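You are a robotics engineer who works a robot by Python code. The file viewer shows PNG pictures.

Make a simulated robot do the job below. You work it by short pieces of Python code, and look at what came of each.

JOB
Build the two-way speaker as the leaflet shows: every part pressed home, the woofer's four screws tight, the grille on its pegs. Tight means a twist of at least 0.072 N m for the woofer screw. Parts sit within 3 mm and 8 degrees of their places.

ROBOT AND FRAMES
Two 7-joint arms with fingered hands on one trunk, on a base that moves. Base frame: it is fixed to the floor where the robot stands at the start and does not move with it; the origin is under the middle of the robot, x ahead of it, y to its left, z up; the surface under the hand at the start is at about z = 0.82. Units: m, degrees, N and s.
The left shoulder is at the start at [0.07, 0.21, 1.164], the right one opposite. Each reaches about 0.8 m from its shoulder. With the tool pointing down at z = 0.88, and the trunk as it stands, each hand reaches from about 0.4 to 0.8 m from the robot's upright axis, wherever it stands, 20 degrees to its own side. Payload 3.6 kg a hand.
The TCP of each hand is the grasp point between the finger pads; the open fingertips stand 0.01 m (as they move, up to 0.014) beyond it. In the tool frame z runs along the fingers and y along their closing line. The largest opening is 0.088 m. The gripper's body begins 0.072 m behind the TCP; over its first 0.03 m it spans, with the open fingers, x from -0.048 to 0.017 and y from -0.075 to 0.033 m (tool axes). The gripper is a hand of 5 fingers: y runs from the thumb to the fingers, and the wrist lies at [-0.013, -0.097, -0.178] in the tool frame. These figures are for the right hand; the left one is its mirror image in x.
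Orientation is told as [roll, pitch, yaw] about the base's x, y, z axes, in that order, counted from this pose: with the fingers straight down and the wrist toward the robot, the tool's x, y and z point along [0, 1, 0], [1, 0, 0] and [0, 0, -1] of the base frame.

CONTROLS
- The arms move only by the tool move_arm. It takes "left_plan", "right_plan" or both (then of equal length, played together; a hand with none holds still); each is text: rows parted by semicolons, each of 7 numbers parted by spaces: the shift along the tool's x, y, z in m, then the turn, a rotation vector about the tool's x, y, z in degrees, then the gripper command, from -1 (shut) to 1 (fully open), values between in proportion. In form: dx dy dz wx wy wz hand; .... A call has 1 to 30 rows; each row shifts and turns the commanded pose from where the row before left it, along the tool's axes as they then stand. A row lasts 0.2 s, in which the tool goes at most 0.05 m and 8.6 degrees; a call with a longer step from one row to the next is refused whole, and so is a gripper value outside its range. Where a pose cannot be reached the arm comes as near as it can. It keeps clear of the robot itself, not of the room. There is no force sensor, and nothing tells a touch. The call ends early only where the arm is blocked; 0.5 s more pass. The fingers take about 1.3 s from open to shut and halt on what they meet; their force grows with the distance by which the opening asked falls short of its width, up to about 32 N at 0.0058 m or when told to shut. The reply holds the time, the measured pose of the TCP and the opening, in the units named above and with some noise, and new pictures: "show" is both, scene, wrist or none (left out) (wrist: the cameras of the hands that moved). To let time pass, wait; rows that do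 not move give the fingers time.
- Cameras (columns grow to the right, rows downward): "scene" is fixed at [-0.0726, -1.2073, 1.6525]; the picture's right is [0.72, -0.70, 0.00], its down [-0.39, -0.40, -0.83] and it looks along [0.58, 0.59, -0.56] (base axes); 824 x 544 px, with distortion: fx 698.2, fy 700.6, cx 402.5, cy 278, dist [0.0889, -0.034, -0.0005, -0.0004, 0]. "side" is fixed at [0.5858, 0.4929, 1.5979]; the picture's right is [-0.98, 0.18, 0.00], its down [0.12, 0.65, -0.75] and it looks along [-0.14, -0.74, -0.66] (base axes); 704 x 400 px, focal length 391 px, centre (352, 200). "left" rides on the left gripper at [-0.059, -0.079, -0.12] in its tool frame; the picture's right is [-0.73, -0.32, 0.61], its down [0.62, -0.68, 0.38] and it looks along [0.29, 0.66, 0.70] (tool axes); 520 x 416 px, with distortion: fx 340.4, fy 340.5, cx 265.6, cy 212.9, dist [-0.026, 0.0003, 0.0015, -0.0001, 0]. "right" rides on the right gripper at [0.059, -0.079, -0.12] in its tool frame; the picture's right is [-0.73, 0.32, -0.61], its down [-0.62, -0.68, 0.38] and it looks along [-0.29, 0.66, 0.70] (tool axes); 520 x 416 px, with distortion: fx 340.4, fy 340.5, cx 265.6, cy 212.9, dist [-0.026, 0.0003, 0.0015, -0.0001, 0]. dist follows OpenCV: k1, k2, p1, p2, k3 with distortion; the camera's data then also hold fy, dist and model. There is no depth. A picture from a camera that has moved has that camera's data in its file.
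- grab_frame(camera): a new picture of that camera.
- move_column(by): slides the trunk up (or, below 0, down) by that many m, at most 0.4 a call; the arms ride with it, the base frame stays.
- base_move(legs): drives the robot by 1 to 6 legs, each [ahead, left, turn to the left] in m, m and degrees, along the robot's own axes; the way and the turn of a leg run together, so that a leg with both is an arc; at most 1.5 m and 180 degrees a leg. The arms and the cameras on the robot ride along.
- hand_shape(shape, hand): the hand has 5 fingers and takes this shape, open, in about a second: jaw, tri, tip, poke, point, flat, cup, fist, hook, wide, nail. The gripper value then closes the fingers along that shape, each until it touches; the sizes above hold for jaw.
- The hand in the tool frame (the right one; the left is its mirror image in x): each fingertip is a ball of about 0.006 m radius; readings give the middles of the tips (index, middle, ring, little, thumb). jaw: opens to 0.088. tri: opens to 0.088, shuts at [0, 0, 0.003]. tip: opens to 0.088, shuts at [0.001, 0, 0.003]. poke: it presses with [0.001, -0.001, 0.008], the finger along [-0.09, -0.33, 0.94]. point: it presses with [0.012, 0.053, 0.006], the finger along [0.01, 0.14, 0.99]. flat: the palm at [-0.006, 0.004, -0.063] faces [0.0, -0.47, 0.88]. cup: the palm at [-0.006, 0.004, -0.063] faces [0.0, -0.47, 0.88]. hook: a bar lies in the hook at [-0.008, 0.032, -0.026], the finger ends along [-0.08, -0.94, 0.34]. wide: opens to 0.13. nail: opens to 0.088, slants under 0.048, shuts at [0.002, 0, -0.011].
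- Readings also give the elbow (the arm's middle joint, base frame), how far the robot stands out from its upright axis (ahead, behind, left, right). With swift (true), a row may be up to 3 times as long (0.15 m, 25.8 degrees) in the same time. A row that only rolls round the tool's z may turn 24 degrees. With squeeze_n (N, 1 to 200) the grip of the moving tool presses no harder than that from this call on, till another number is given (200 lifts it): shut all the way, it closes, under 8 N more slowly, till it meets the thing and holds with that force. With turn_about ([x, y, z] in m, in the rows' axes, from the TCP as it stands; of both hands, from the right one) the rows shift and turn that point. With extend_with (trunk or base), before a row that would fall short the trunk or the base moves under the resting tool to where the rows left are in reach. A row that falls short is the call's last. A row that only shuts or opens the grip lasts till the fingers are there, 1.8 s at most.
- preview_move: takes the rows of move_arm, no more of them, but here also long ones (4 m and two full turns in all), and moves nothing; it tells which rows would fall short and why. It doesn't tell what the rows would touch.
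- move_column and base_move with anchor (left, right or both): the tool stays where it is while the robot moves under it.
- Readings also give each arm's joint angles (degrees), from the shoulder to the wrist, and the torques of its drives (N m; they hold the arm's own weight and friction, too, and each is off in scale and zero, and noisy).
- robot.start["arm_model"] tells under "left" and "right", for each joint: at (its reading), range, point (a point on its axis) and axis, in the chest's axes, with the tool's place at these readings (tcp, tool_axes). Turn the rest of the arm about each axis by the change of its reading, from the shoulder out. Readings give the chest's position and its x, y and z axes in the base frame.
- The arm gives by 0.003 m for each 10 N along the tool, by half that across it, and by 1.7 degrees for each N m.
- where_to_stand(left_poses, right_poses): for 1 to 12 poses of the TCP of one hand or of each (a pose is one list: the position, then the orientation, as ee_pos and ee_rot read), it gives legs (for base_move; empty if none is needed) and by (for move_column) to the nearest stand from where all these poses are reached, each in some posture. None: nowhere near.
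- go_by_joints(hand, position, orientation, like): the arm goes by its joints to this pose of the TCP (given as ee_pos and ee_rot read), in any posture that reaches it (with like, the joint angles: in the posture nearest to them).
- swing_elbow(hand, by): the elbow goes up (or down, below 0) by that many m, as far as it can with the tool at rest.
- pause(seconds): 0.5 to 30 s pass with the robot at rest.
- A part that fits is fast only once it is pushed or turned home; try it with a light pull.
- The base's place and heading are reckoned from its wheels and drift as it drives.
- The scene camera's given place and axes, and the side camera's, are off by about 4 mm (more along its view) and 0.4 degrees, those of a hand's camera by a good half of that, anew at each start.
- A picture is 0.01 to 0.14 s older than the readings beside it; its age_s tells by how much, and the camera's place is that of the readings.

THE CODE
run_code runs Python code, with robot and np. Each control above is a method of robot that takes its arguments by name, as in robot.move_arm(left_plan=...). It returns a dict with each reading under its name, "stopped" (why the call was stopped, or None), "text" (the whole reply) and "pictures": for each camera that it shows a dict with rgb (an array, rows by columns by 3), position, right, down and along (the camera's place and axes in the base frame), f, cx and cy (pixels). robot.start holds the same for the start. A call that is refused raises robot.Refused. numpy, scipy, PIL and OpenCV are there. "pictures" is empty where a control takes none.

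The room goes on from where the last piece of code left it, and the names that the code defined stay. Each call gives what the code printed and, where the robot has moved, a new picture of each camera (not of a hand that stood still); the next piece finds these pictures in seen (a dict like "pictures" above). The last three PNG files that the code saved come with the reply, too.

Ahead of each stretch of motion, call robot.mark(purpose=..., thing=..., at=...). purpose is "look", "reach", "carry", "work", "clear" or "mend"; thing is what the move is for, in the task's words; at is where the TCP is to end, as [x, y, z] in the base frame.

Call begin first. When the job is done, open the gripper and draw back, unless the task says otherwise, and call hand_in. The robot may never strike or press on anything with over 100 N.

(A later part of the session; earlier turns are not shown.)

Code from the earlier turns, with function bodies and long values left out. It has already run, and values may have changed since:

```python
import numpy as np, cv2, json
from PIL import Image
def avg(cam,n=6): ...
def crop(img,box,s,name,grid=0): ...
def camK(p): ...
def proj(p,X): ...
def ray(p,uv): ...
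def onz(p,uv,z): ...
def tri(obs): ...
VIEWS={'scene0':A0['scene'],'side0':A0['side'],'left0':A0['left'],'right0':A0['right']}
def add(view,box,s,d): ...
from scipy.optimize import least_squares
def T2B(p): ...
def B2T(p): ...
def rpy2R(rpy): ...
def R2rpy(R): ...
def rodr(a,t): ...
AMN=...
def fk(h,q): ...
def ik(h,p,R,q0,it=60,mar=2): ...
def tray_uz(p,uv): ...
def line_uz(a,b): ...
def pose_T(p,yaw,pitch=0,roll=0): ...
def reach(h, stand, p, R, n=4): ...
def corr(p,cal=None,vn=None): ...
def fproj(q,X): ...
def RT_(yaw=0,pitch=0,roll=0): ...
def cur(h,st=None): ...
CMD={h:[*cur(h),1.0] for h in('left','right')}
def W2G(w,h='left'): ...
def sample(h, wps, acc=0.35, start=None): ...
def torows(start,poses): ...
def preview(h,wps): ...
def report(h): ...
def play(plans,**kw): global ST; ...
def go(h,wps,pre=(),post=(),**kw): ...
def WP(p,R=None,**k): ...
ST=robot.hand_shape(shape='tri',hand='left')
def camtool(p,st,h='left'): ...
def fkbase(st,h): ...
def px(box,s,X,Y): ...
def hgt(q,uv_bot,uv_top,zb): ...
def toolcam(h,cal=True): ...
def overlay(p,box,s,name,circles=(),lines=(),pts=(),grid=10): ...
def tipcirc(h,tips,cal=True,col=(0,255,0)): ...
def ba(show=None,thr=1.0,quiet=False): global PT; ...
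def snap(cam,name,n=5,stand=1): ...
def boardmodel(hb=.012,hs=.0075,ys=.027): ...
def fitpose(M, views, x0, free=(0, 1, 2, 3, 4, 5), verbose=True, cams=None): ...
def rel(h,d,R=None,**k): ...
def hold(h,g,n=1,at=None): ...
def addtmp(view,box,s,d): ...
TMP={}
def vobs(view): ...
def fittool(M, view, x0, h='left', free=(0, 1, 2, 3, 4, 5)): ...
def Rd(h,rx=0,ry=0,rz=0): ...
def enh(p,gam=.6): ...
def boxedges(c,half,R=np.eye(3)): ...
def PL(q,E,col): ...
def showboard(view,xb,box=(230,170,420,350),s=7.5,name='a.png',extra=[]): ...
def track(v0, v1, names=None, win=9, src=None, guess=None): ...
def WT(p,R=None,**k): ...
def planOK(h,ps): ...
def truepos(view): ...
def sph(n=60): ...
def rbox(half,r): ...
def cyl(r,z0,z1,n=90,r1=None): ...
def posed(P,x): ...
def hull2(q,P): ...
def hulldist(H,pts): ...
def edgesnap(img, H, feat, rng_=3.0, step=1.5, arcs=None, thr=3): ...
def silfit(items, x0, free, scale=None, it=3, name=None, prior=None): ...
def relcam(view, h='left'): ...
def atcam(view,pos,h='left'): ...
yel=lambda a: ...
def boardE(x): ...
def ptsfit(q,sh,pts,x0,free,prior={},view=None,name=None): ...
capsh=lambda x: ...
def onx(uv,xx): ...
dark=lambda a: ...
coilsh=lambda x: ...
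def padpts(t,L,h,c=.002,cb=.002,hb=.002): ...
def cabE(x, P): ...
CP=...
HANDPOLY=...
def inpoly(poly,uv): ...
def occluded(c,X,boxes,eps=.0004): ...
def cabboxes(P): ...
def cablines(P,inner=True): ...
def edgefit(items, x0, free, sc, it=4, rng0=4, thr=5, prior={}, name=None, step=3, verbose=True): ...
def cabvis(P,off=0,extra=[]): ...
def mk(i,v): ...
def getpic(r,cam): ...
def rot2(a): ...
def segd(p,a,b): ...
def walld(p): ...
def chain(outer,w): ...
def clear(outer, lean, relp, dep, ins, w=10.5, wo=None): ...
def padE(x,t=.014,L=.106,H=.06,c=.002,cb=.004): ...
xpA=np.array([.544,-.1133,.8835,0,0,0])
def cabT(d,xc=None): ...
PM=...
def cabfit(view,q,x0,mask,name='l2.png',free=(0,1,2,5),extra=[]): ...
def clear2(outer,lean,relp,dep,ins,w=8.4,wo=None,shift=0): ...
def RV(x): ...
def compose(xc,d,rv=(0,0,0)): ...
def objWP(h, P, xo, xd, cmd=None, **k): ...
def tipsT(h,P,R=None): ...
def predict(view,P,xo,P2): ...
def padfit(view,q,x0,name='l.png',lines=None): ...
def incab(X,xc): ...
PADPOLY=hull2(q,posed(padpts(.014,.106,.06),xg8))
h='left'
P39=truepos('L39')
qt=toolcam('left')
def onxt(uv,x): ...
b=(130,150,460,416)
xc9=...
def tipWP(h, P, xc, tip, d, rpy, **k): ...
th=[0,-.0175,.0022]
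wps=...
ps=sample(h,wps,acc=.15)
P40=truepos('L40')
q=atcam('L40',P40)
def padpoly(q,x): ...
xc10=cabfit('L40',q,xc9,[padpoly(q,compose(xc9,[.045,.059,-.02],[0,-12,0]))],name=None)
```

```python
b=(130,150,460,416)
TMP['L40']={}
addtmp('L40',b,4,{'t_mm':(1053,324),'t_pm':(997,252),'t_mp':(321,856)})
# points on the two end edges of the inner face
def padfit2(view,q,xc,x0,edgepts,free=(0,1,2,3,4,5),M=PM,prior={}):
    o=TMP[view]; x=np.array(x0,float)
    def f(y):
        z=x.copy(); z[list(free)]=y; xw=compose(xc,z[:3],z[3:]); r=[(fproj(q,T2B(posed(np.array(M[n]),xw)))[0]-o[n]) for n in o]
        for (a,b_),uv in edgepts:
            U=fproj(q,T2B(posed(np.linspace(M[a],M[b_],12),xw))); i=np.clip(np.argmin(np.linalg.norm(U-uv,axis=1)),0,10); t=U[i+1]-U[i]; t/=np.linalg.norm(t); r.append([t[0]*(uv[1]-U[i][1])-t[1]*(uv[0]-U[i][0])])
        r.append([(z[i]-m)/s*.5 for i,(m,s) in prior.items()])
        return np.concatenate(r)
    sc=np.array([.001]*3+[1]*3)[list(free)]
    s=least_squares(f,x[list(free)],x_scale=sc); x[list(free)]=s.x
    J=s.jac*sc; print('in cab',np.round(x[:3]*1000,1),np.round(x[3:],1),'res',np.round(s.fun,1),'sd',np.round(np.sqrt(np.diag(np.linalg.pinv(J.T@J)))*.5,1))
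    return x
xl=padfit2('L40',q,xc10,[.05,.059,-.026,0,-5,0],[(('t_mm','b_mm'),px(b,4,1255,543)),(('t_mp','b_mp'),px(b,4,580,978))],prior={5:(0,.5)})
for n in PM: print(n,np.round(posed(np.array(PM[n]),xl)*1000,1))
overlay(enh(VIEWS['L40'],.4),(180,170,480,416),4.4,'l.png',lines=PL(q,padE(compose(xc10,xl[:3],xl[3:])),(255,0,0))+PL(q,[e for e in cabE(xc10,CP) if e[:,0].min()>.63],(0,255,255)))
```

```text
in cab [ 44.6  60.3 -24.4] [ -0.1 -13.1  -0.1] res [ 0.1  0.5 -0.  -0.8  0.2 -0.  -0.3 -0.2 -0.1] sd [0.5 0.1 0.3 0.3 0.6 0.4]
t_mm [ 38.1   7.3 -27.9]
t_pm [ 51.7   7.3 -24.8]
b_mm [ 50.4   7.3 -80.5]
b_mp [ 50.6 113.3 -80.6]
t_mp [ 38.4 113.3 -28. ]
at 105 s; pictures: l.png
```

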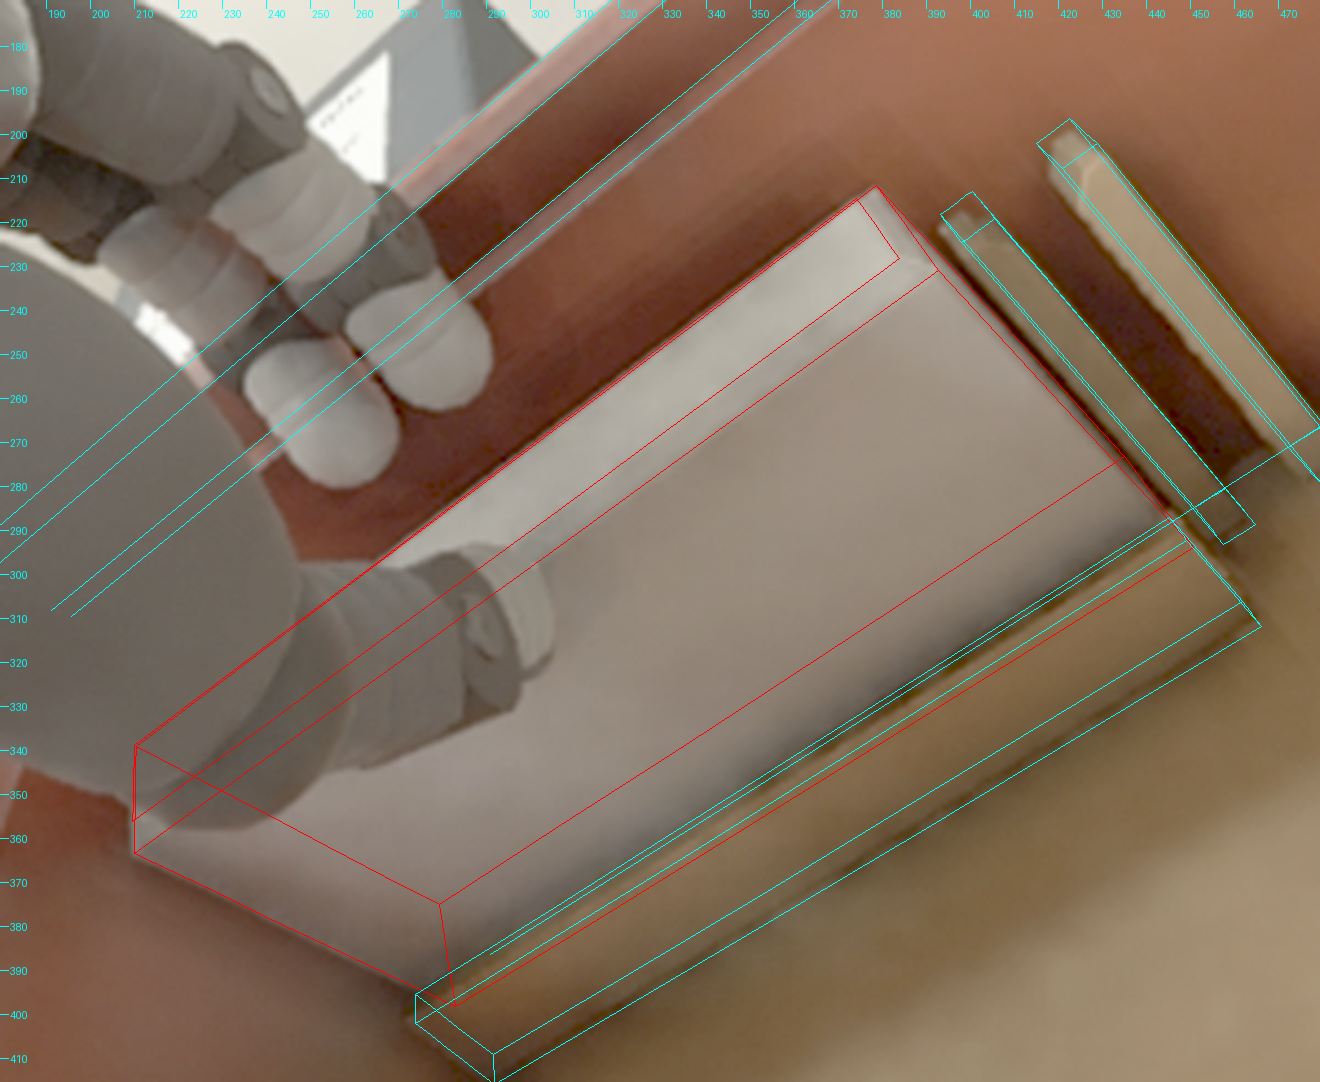

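```python
for v,dip,pip in[('L32',(266,211),(236.5,183.5)),('L40',(270.3,222.5),(240.5,190)),('L37',(274,229),(243.5,199.5))]:
    print(v,VIEWS[v]['tips'][0],VIEWS[v]['tips'][4],'DIP',onxt(dip,-.0135),'PIP',onxt(pip,-.0145))
for v,ip in[('L32',(294,328)),('L40',(288.5,312)),('L37',(285.5,305.5))]: print(v,'IP',onxt(ip,-.007),onxt(ip,-.009))
ims=[]
for v in('L32','L40','L37'):
    crop(enh(VIEWS[v],.5),(210,165,320,350),4.5,'t.png',10); ims.append(np.array(Image.open('t.png')))
import os; os.remove('t.png'); Image.fromarray(np.hstack(ims)).save('l.png')
```

```text
L32 [-0.0066, 0.0202, 0.0029] [0.0002, -0.0218, 0.002] DIP [-13.5  26.5  -8.6] PIP [-14.5  32.2 -27.9]
L40 [-0.0066, 0.014, 0.0027] [-0.0002, -0.0145, 0.0016] DIP [-13.5  18.2  -9.8] PIP [-14.5  28.6 -26.8]
L37 [-0.0063, 0.009, 0.0036] [0.0016, -0.0111, 0.0021] DIP [-13.5  14.5  -9.1] PIP [-14.5  21.8 -27.7]
L32 IP [ -7.  -31.1 -15.4] [ -9.  -32.9 -19.4]
L40 IP [ -7.  -24.5 -14.6] [ -9.  -26.6 -18.6]
L37 IP [ -7.  -21.9 -14.8] [ -9.  -24.  -18.8]
at 105 s; pictures: l.png
```

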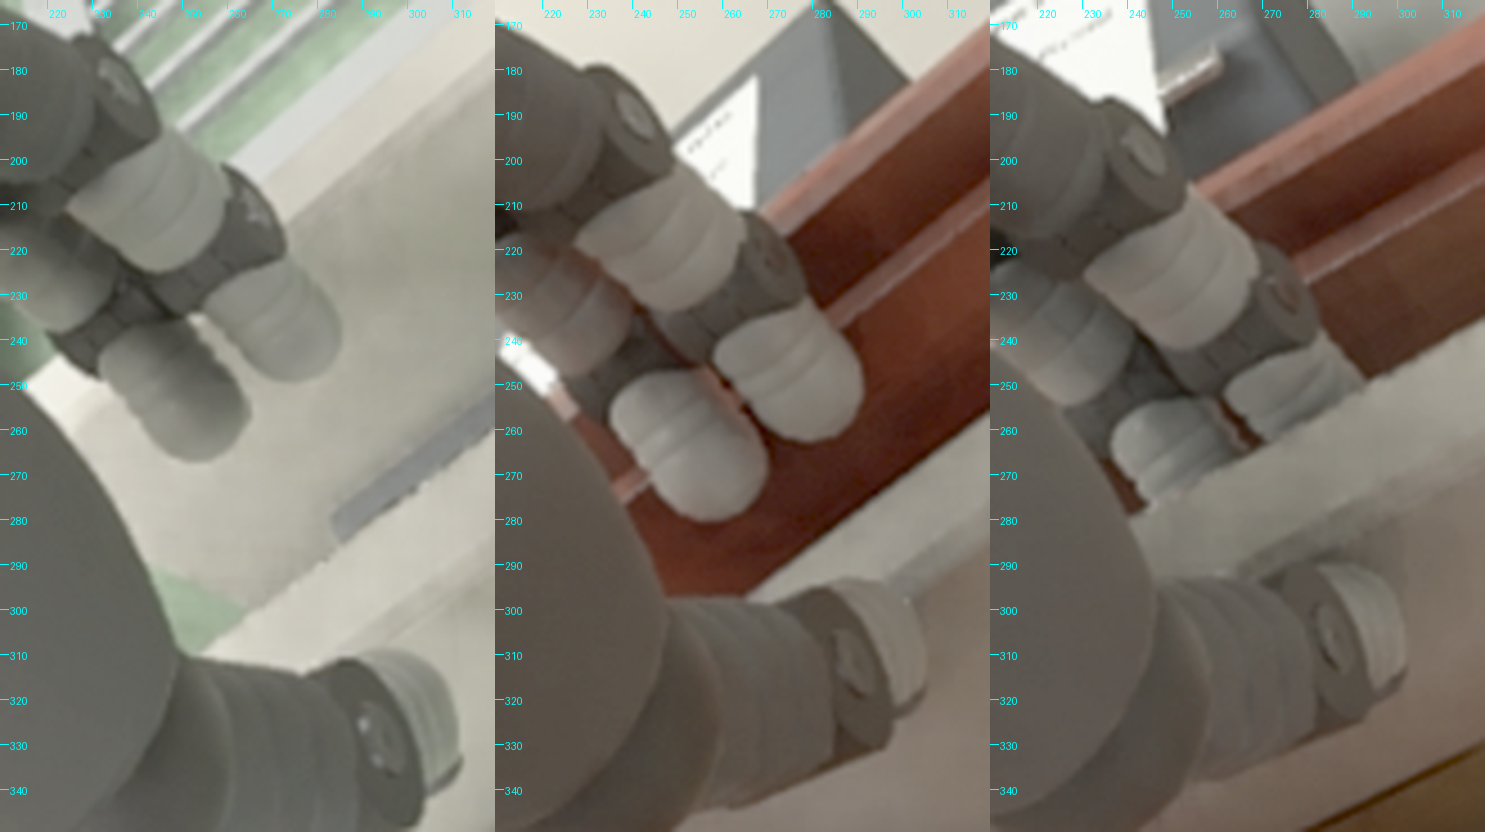

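```python
g=W2G(.004); th=[0,-.009,.0025]
w1=tipWP(h,P40,xc10,th,[.0335,.060,-.0235],(0,-31,0),g=g,v=.012,b=.001)
w2=tipWP(h,P40,xc10,th,[.0415,.060,-.0245],(0,-31,0),v=.02)
ps=sample(h,[w1,w2],acc=.15); print(len(ps),[np.round(B2T(w['p']-CMD[h][0])*1000,1) for w in(w1,w2)])
play({h:ps},squeeze_n=200)
snap('left','L41'); P41=truepos('L41'); q=atcam('L41',P41)
xc11=cabfit('L41',q,xc10,[padpoly(q,compose(xc10,[.054,.06,-.023],[0,-2,0]))],name=None)
print(np.round(incab(tipsT(h,P41),xc11)*1000,1)[[0,1,4]])
overlay(enh(VIEWS['L41'],.5),(180,170,480,416),4.4,'l.png',lines=PL(q,padE(compose(xc11,[.056,.06,-.028])),(255,0,0)))
```

```text
5 [array([-4.8,  0.7, -0.5]), array([ 3.2,  0.4, -1.5])]
TEXT: ["left joints allow a turn about the tool's z of: [190.0, -70.0]"]
left t 107.1 T [ 0.6723 -0.4845  0.9028] rpy [ -0.1 -30.9  -1.5] err mm [-3.8  0.7  1.4] deg [-0.1  0.1  0.2] w 0.0044 chest 1.1636 
   q [90.8, 4.4, -120.4, 91.7, 16.9, -75.1, 117.4] 
   tq [18.72, 0.06, 4.1, -0.53, -0.67, -0.49, 0.1] stopped None
L41 tool by cam pose [ 0.6727 -0.4854  0.9027] minus cmd [-3.4 -0.2  1.3] [0.05 0.08 0.25]
edgefit [ 623.86 -543.24  919.67   -2.33] n 486 med 0.23 sd [0.35 0.22 0.13 0.19]
[[ 54.1  51.  -15. ]
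 [ 53.3  68.  -15.4]
 [ 40.7  59.6 -22.1]]
at 107 s; pictures: scene, left, side, l.png
```

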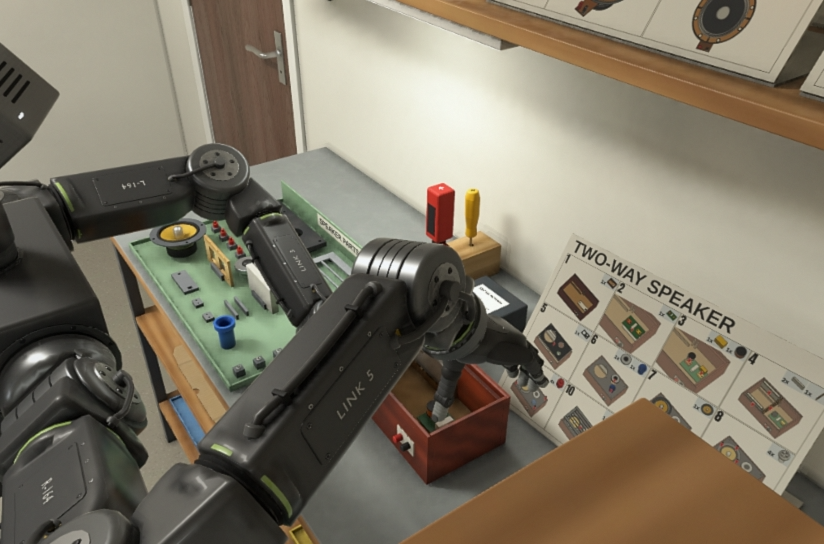

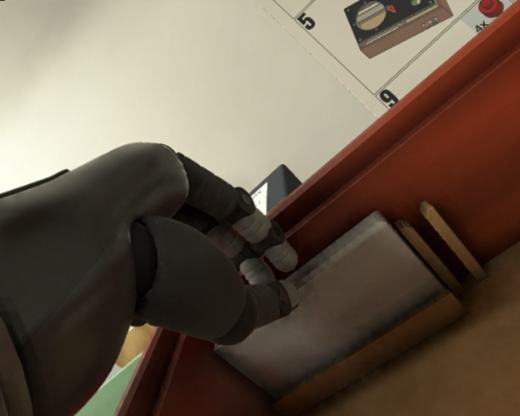

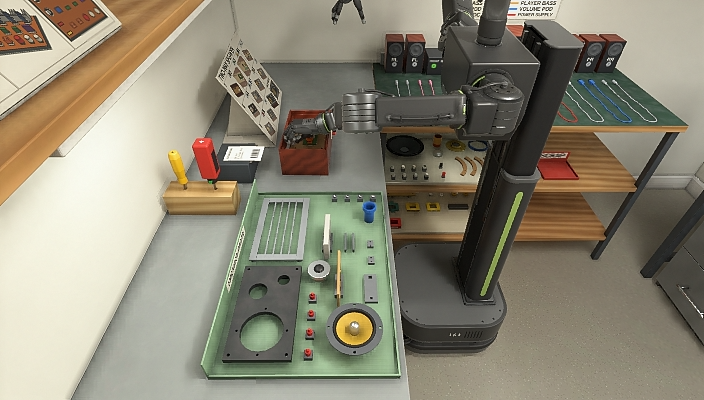

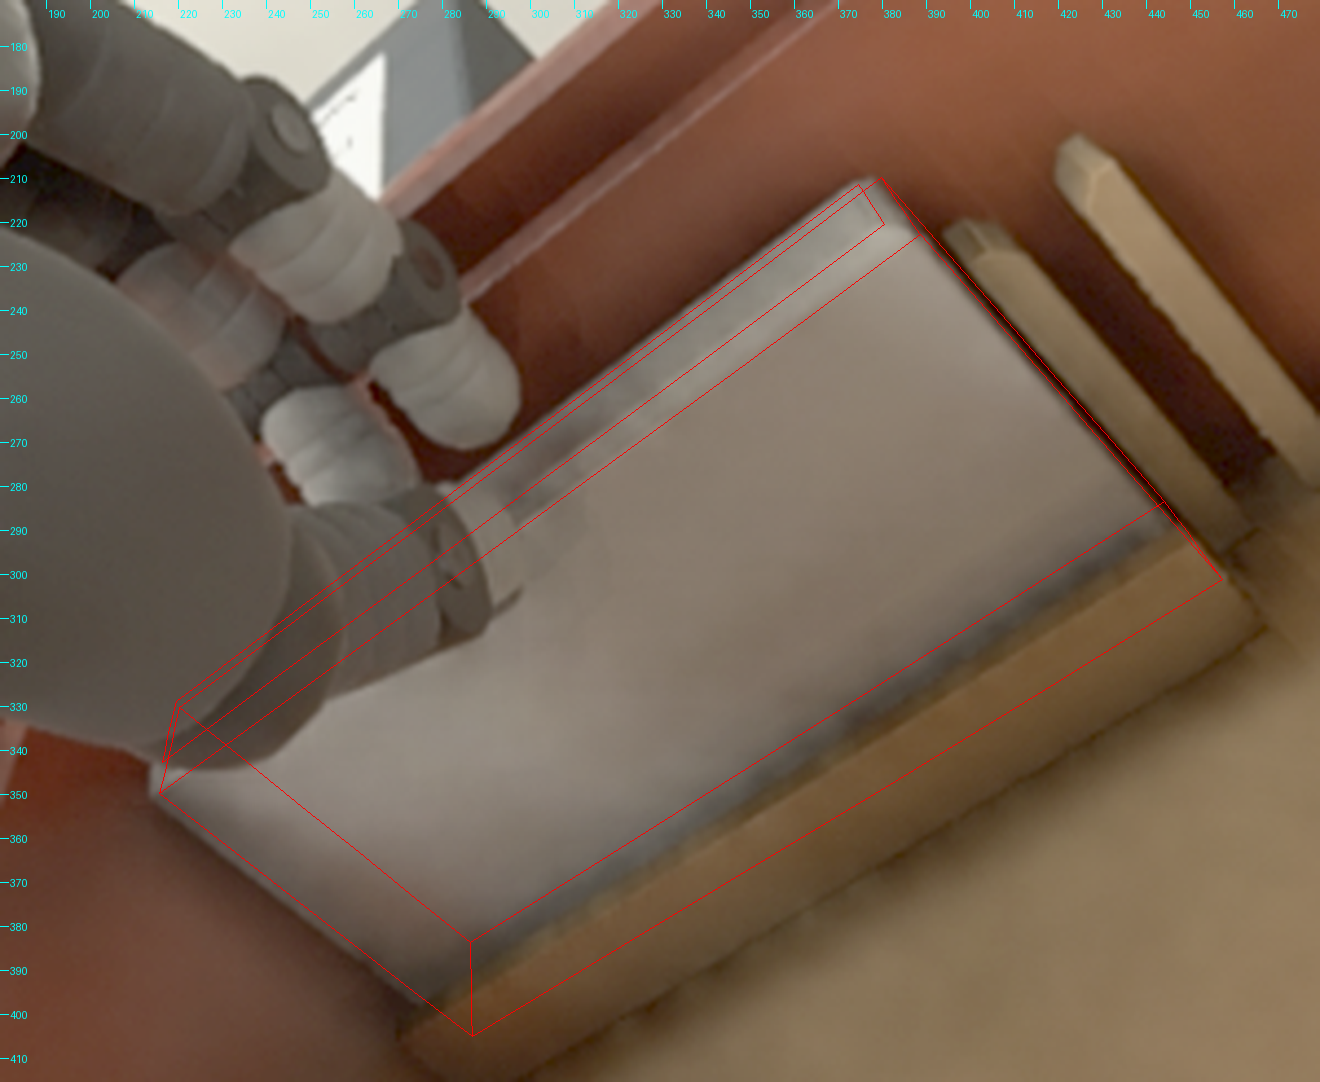

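```python
robot.mark(purpose='work',thing='pad',at=(CMD[h][0]+T2B([.001,0,-.012])).tolist())
ps=sample(h,[rel(h,[.0012,0,-.006],v=.03,b=.002),rel(h,[.0012,0,-.0135],v=.015)],acc=.15)
play({h:ps+ps[-1:]})
snap('left','L42'); P42=truepos('L42'); q=atcam('L42',P42)
xc12=cabfit('L42',q,xc11,[padpoly(q,compose(xc11,[.056,.06,-.027],[0,0,0]))],name=None)
print(np.round(incab(tipsT(h,P42),xc12)*1000,1)[[0,1,4]])
overlay(enh(VIEWS['L42'],.5),(180,150,480,416),4.4,'l.png',lines=PL(q,padE(compose(xc12,[.056,.06,-.028])),(255,0,0)))
```

```text
TEXT: ["left joints allow a turn about the tool's z of: [190.0, -70.0]"]
left t 108.7 T [ 0.6722 -0.4819  0.8967] rpy [  0.  -32.   -1.3] err mm [-5.1  3.3  8.8] deg [-0.  -1.   0.5] w 0.0062 chest 1.1645 
   q [89.4, 3.9, -120.9, 90.6, 15.1, -75.7, 118.0] 
   tq [9.03, -0.34, 0.3, -0.6, 1.41, 1.56, 0.07] stopped None
L42 tool by cam pose [ 0.6705 -0.4844  0.8973] minus cmd [-6.8  0.8  9.4] [ 0.09 -1.11  0.47]
edgefit [ 624.08 -542.66  919.31   -2.24] n 484 med 0.26 sd [0.29 0.23 0.12 0.2 ]
[[ 52.8  52.1 -20.4]
 [ 54.4  67.2 -20.1]
 [ 38.2  60.6 -28.6]]
at 109 s; pictures: scene, left, side, l.png
```

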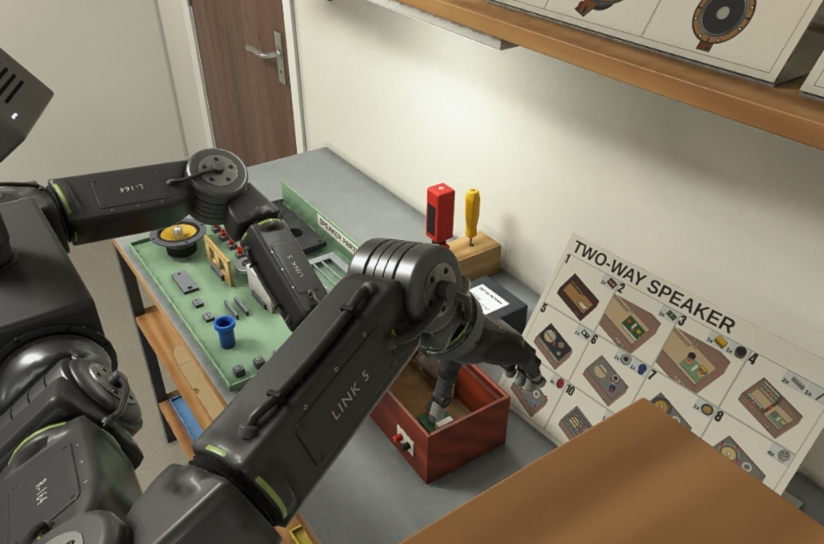

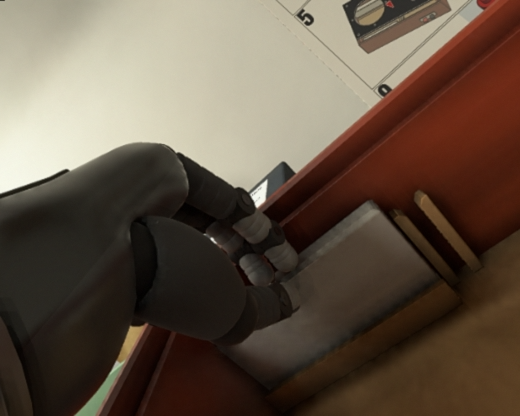

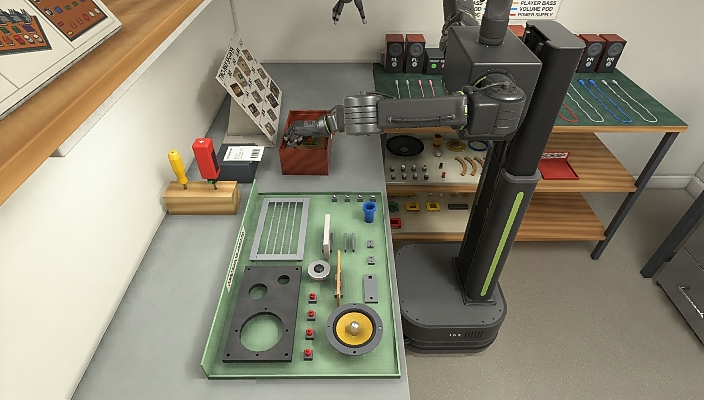

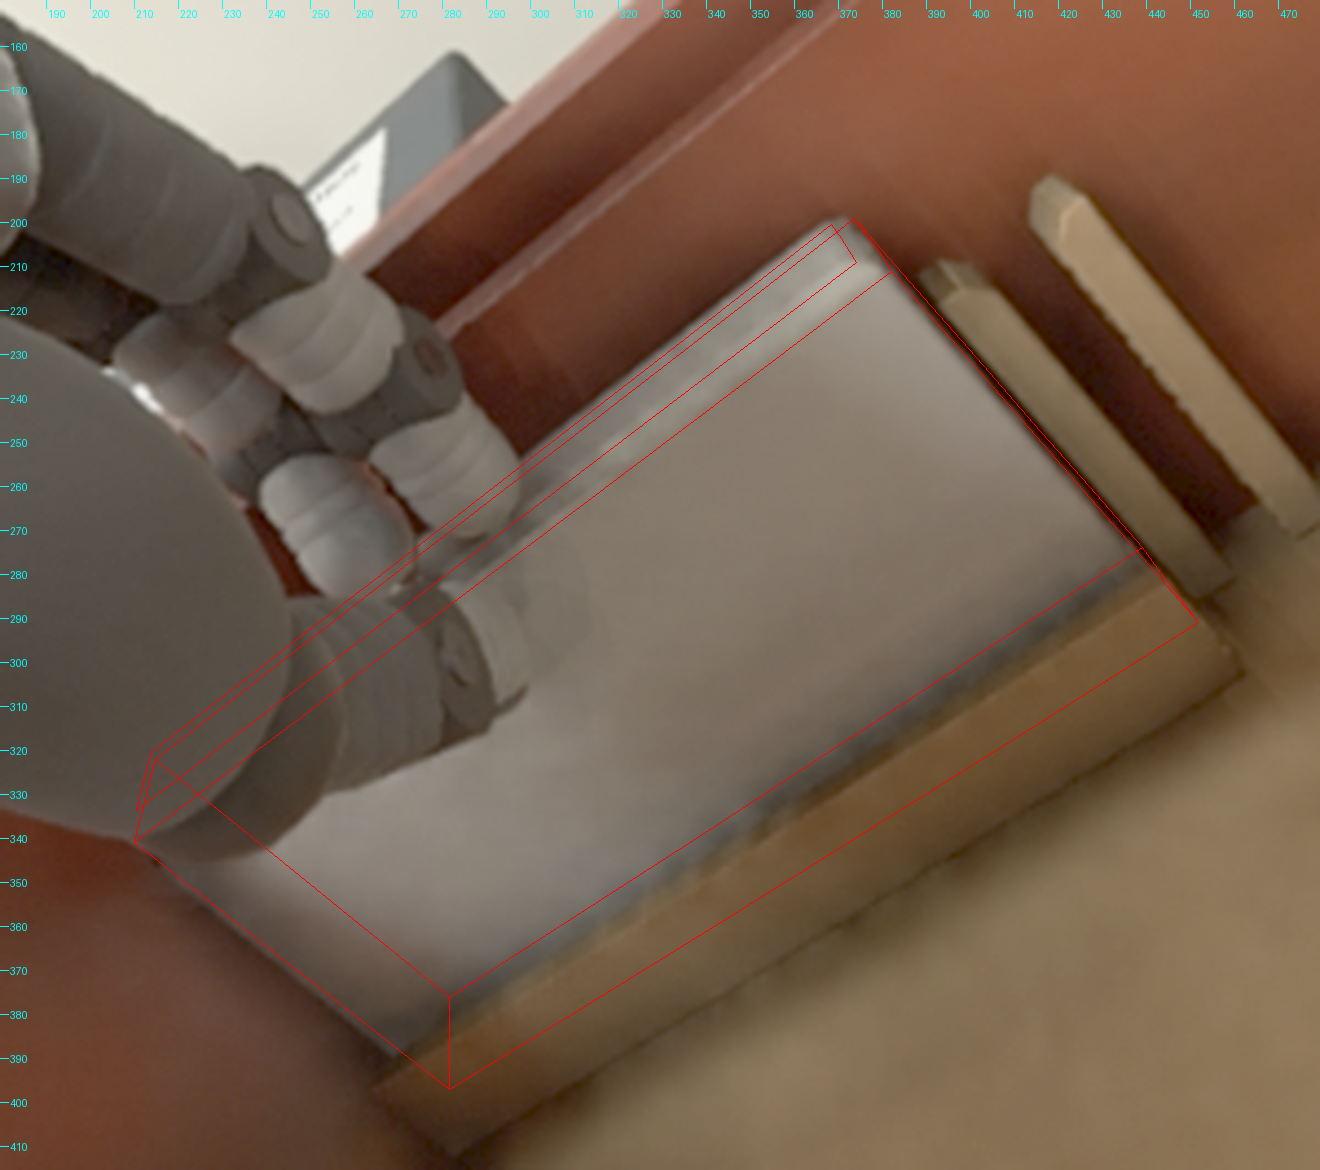

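```python
h='left'
p0=B2T(CMD[h][0]); g=W2G(.028)
psA=sample(h,[rel(h,[-.004,0,.022],v=.08,b=.008),WP([p0[0]-.03,p0[1]+.02,.97],RT_(0,-20),b=.03),WP([.57,-.26,.965],RT_(0,-5),b=.08),WT([.5455,-.1133,.925],RT_(0,0),b=.02),WT([.5455,-.1133,.8805],RT_(0,0),v=.08)])
psA=[(p,R,(g if i>=5 else gg)) for i,(p,R,gg) in enumerate(psA)]
psA+=hold(h,-1,at=psA[-1])
xcN=xc12.copy()
ya=xcN[5]
Ph=posed(np.array([-.020,.048,.052]),xcN)
psB=sample(h,[WT([.5455,-.1133,.945],RT_(0,0),v=.15,b=.03),WT([.585,-.27,.992],RT_(0,5),b=.08),WT([Ph[0],Ph[1],.992],RT_(ya,15),b=.015),WT(Ph,RT_(ya,18),v=.1)],start=psA[-1])
psC=sample(h,[WT(posed(np.array([-.036,.06,-.026]),xcN),RT_(ya,22)),WT(posed(np.array([-.05,.06,-.028]),xcN),RT_(ya,31))],start=psB[-1])
print(len(psA),len(psB),planOK(h,psA),planOK(h,psA+psB),planOK(h,psA+psB+psC))
print(AMN['left']['rng'])
```

```text
18 15 True True True
[[ -66.  170.]
 [ -23.  147.]
 [-147.  147.]
 [   2.  144.]
 [-164.  164.]
 [ -81.   81.]
 [-172.  172.]]
at 109 s; pictures: scene, side
```

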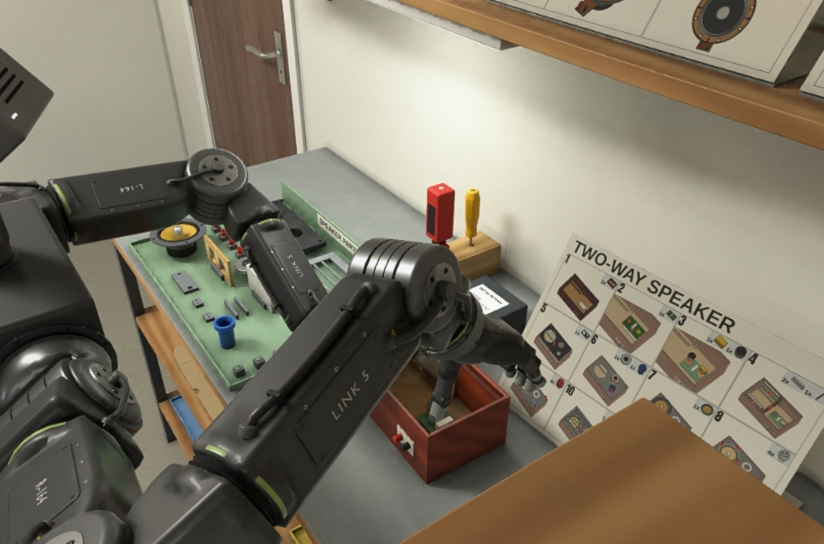

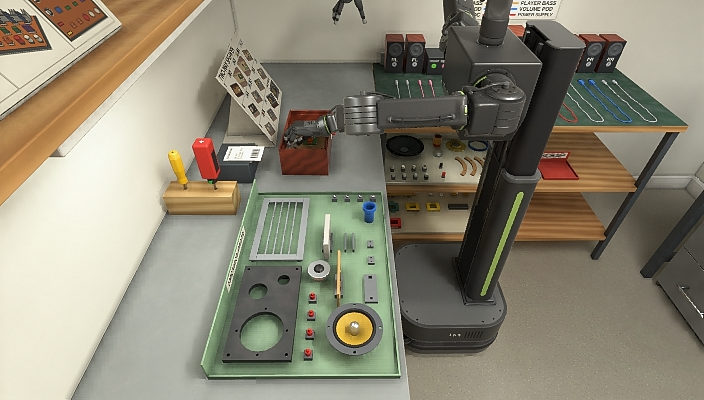

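```python
robot.mark(purpose='reach',thing='second pad',at=T2B([.5455,-.1133,.8805]).tolist())
play({h:psA},squeeze_n=7)
snap('left','L43'); q=atcam('L43',truepos('L43'))
overlay(enh(VIEWS['L43'],.8),(180,130,480,410),4.5,'l.png',lines=PL(q,padE(xpA),(255,0,0)))
if .006<ST['left_width']<.015:
    Ph=posed(np.array([-.020,.048,.030]),xcN)
    psB=sample(h,[WT([.5455,-.1133,.945],RT_(0,0),v=.15,b=.03),WT([.585,-.27,.992],RT_(0,5),b=.08),WT([Ph[0],Ph[1],.992],RT_(ya,15),b=.012),WT(Ph,RT_(ya,18),v=.1)])
    robot.mark(purpose='carry',thing='second pad',at=T2B(posed(np.array([-.036,.06,-.026]),xcN)).tolist())
    play({h:psB})
    snap('left','L44'); P44=truepos('L44'); q=atcam('L44',P44)
    crop(enh(VIEWS['L44'],.6),(0,0,520,416),2.6,'l2.png',20)
```

```text
TEXT: ["left joints allow a turn about the tool's z of: [30.0, -100.0]"]
left t 113.9 T [ 0.5446 -0.1115  0.8798] rpy [-0.2  0.2 -0.1] err mm [-2.7  2.2  0.3] deg [-0.2  0.2 -0.1] w 0.0112 chest 1.1628 
   q [102.9, 76.8, -125.6, 122.4, 43.8, -47.5, 66.1] 
   tq [10.42, -2.82, 4.49, 0.36, -0.28, 0.2, 0.08] stopped None
L43 tool by cam pose [ 0.5436 -0.1126  0.8805] minus cmd [-3.7  1.1  1. ] [-0.01  0.25 -0.06]
TEXT: ["left joints allow a turn about the tool's z of: [100.0, -40.0]"]
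left t 117.6 T [ 0.6038 -0.4937  0.9508] rpy [ 0.  18.1 -2.2] err mm [-3.9  0.6  2.5] deg [0.  0.1 0. ] w 0.0109 chest 1.1624 
   q [103.4, 4.1, -110.3, 80.5, 87.7, -67.8, 75.4] 
   tq [19.44, 1.51, 4.46, -1.17, -0.31, 0.18, 0.12] stopped None
L44 tool by cam pose [ 0.6048 -0.4954  0.9488] minus cmd [-3.  -1.1  0.5] [ 0.11  0.02 -0.04]
at 118 s; pictures: scene, left, side, l.png, l2.png
```

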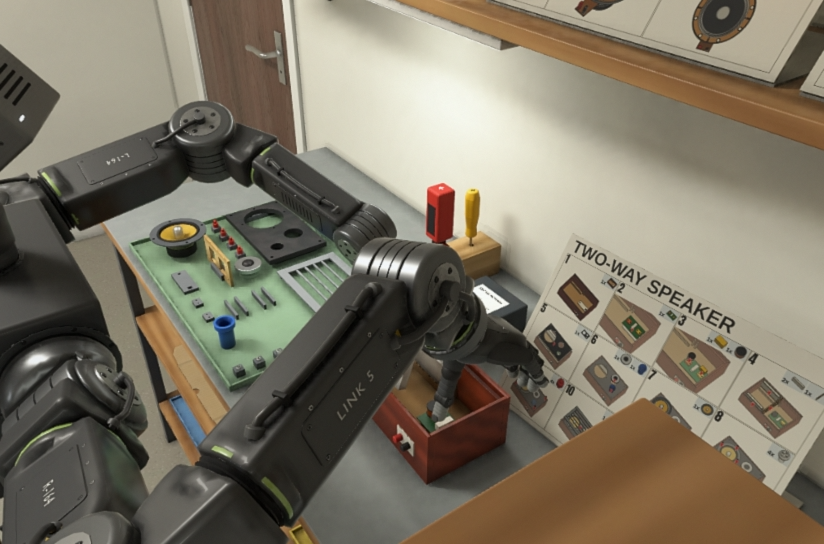

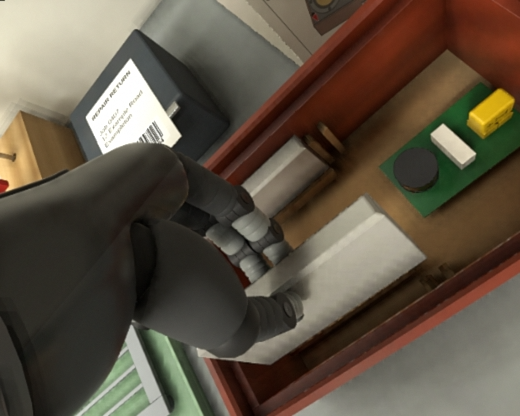

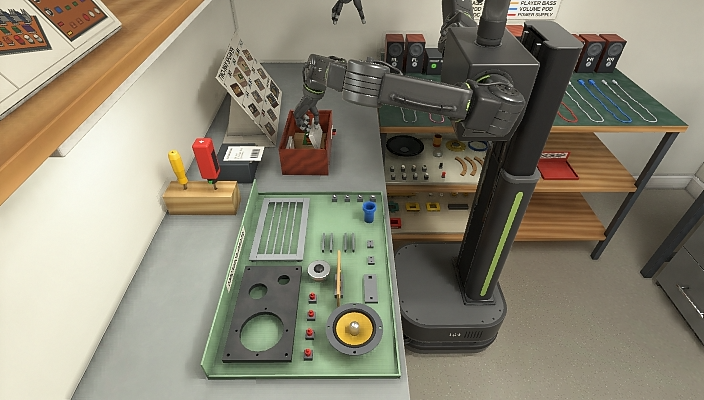

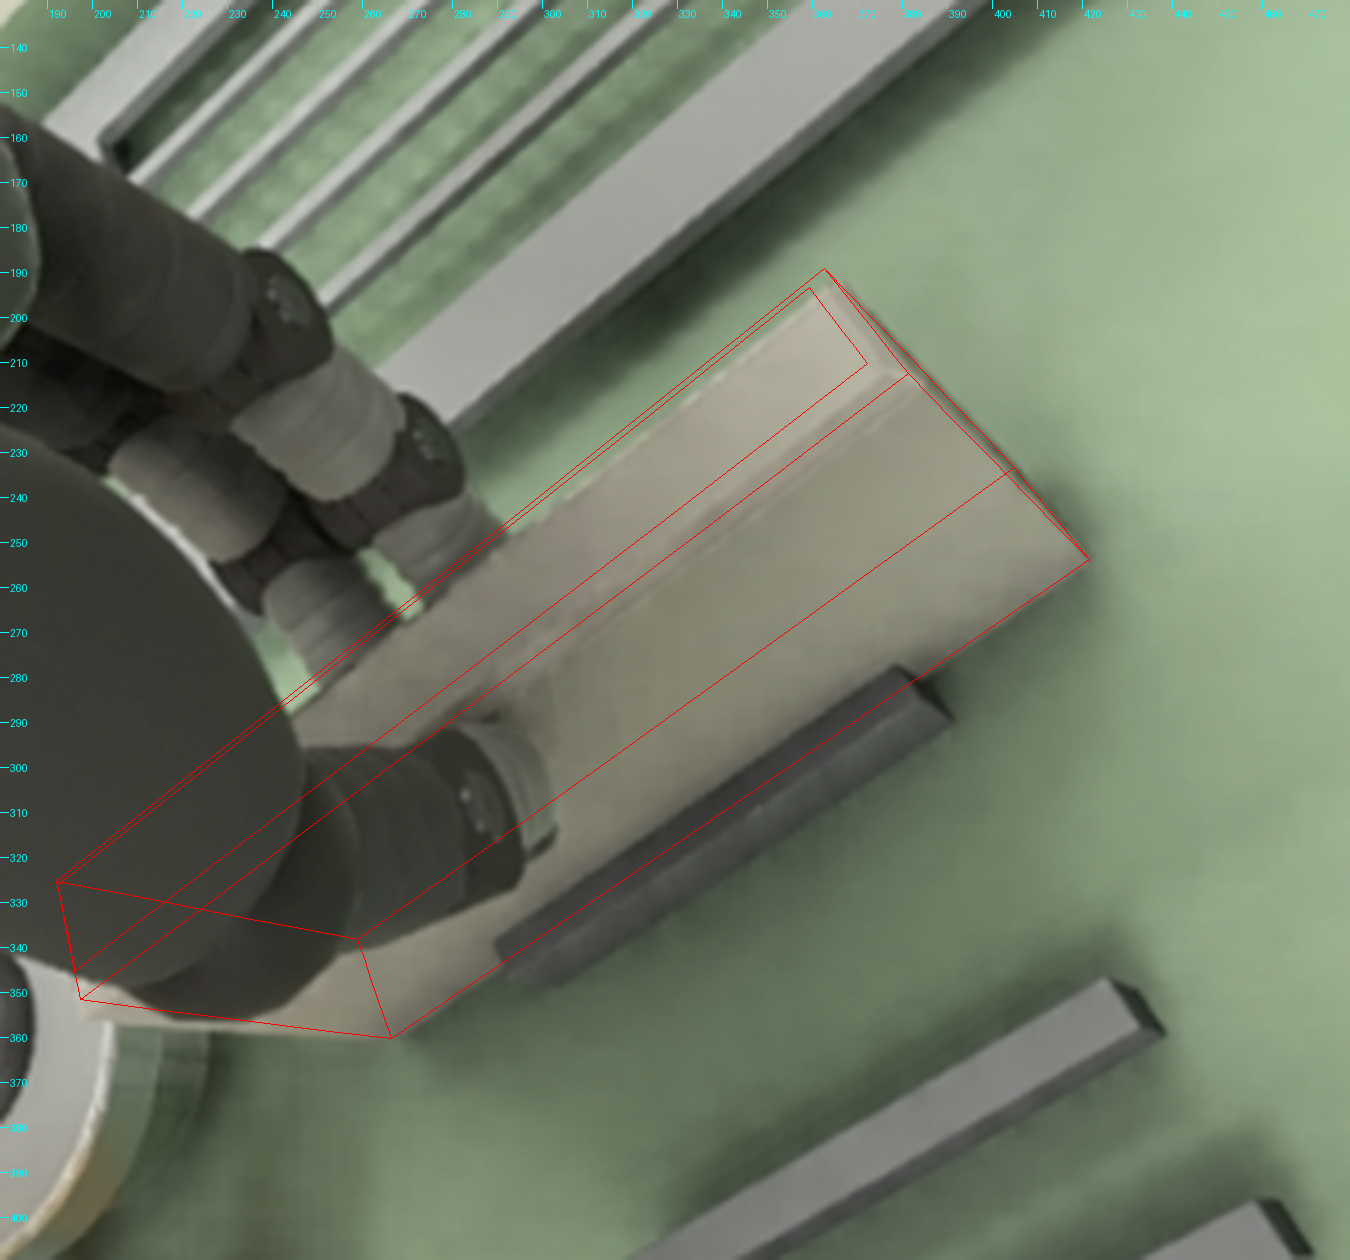

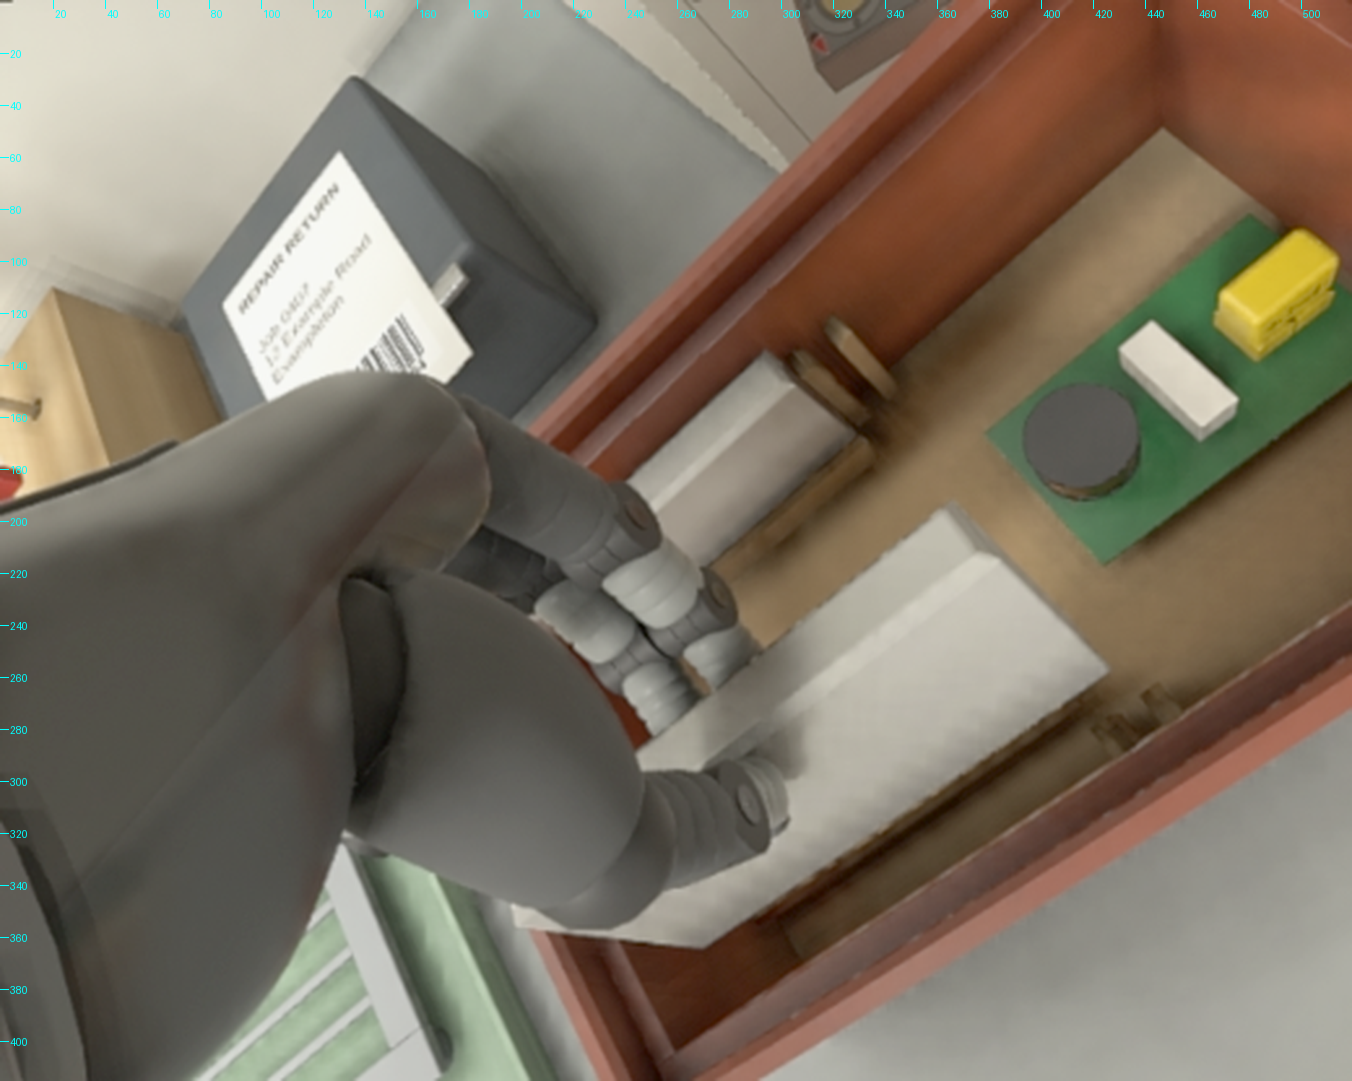

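```python
b=(0,0,520,416)
TMP['L44']={}
addtmp('L44',b,2.6,{'t_mm':(999,558),'t_pm':(952,500),'b_mm':(1110,670),'b_mp':(704,949),'t_mp':(516,926)})
xa=fitpose(PM,['L44'],np.r_[P44+[0,0,.003],0,18,0],cams=[q])
def padL(x):
    c=lambda *p:np.array(p,float)
    E=[c([-.007,-.053,-.056],[-.007,.053,-.056]),c([-.007,-.053,-.002],[-.007,-.053,-.056]),c([-.007,.053,-.002],[-.007,.053,-.056]),c([.007,-.053,-.002],[.007,.0,-.002]),c([-.005,-.051,0],[-.005,-.015,0]),c([-.007,-.053,-.002],[-.007,-.015,-.002]),c([.007,-.053,-.002],[-.007,-.053,-.002])]
    return [posed(e,x) for e in E]
xa2=edgefit([dict(view='L44',cam=q,lines=padL,mask=[HANDPOLY],ds=.001)],xa,range(6),[.001]*3+[1]*3,name='l.png',rng0=2)
print('rel',xa[:3]-P44,xa2[:3]-P44)
PADBOX=[([.049,.007,-.088],[.063,.113,-.027])]
xc=cabfit('L44',q,xcN,[padpoly(q,xa)],extra=PADBOX,name=None)
overlay(enh(VIEWS['L44'],.6),(190,80,500,416),4,'l2.png',lines=PL(q,padE(compose(xc,[.056,.06,-.028])),(255,0,0))+PL(q,[e for e in cabE(xc,CP)],(0,255,255)))
```

```text
['L44'] pose [ 0.6033 -0.4961  0.9541] [-0.34 19.17 -2.16] rms 0.52 sd [0.2  0.19 0.7  0.32 0.32 0.22] [('b_mp', [-0.9, 0.2])]
edgefit [ 604.54 -495.86  948.08   -0.34   20.79   -1.86] n 226 med 0.17 sd [0.56 0.19 1.94 0.39 0.5  0.4 ]
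rel [-0.0008 -0.0007  0.0042] [ 0.0004 -0.0005 -0.0018]
edgefit [ 625.98 -542.6   918.59   -1.59] n 1243 med 0.41 sd [0.05 0.14 0.15 0.07]
at 118 s; pictures: l.png, l2.png
```

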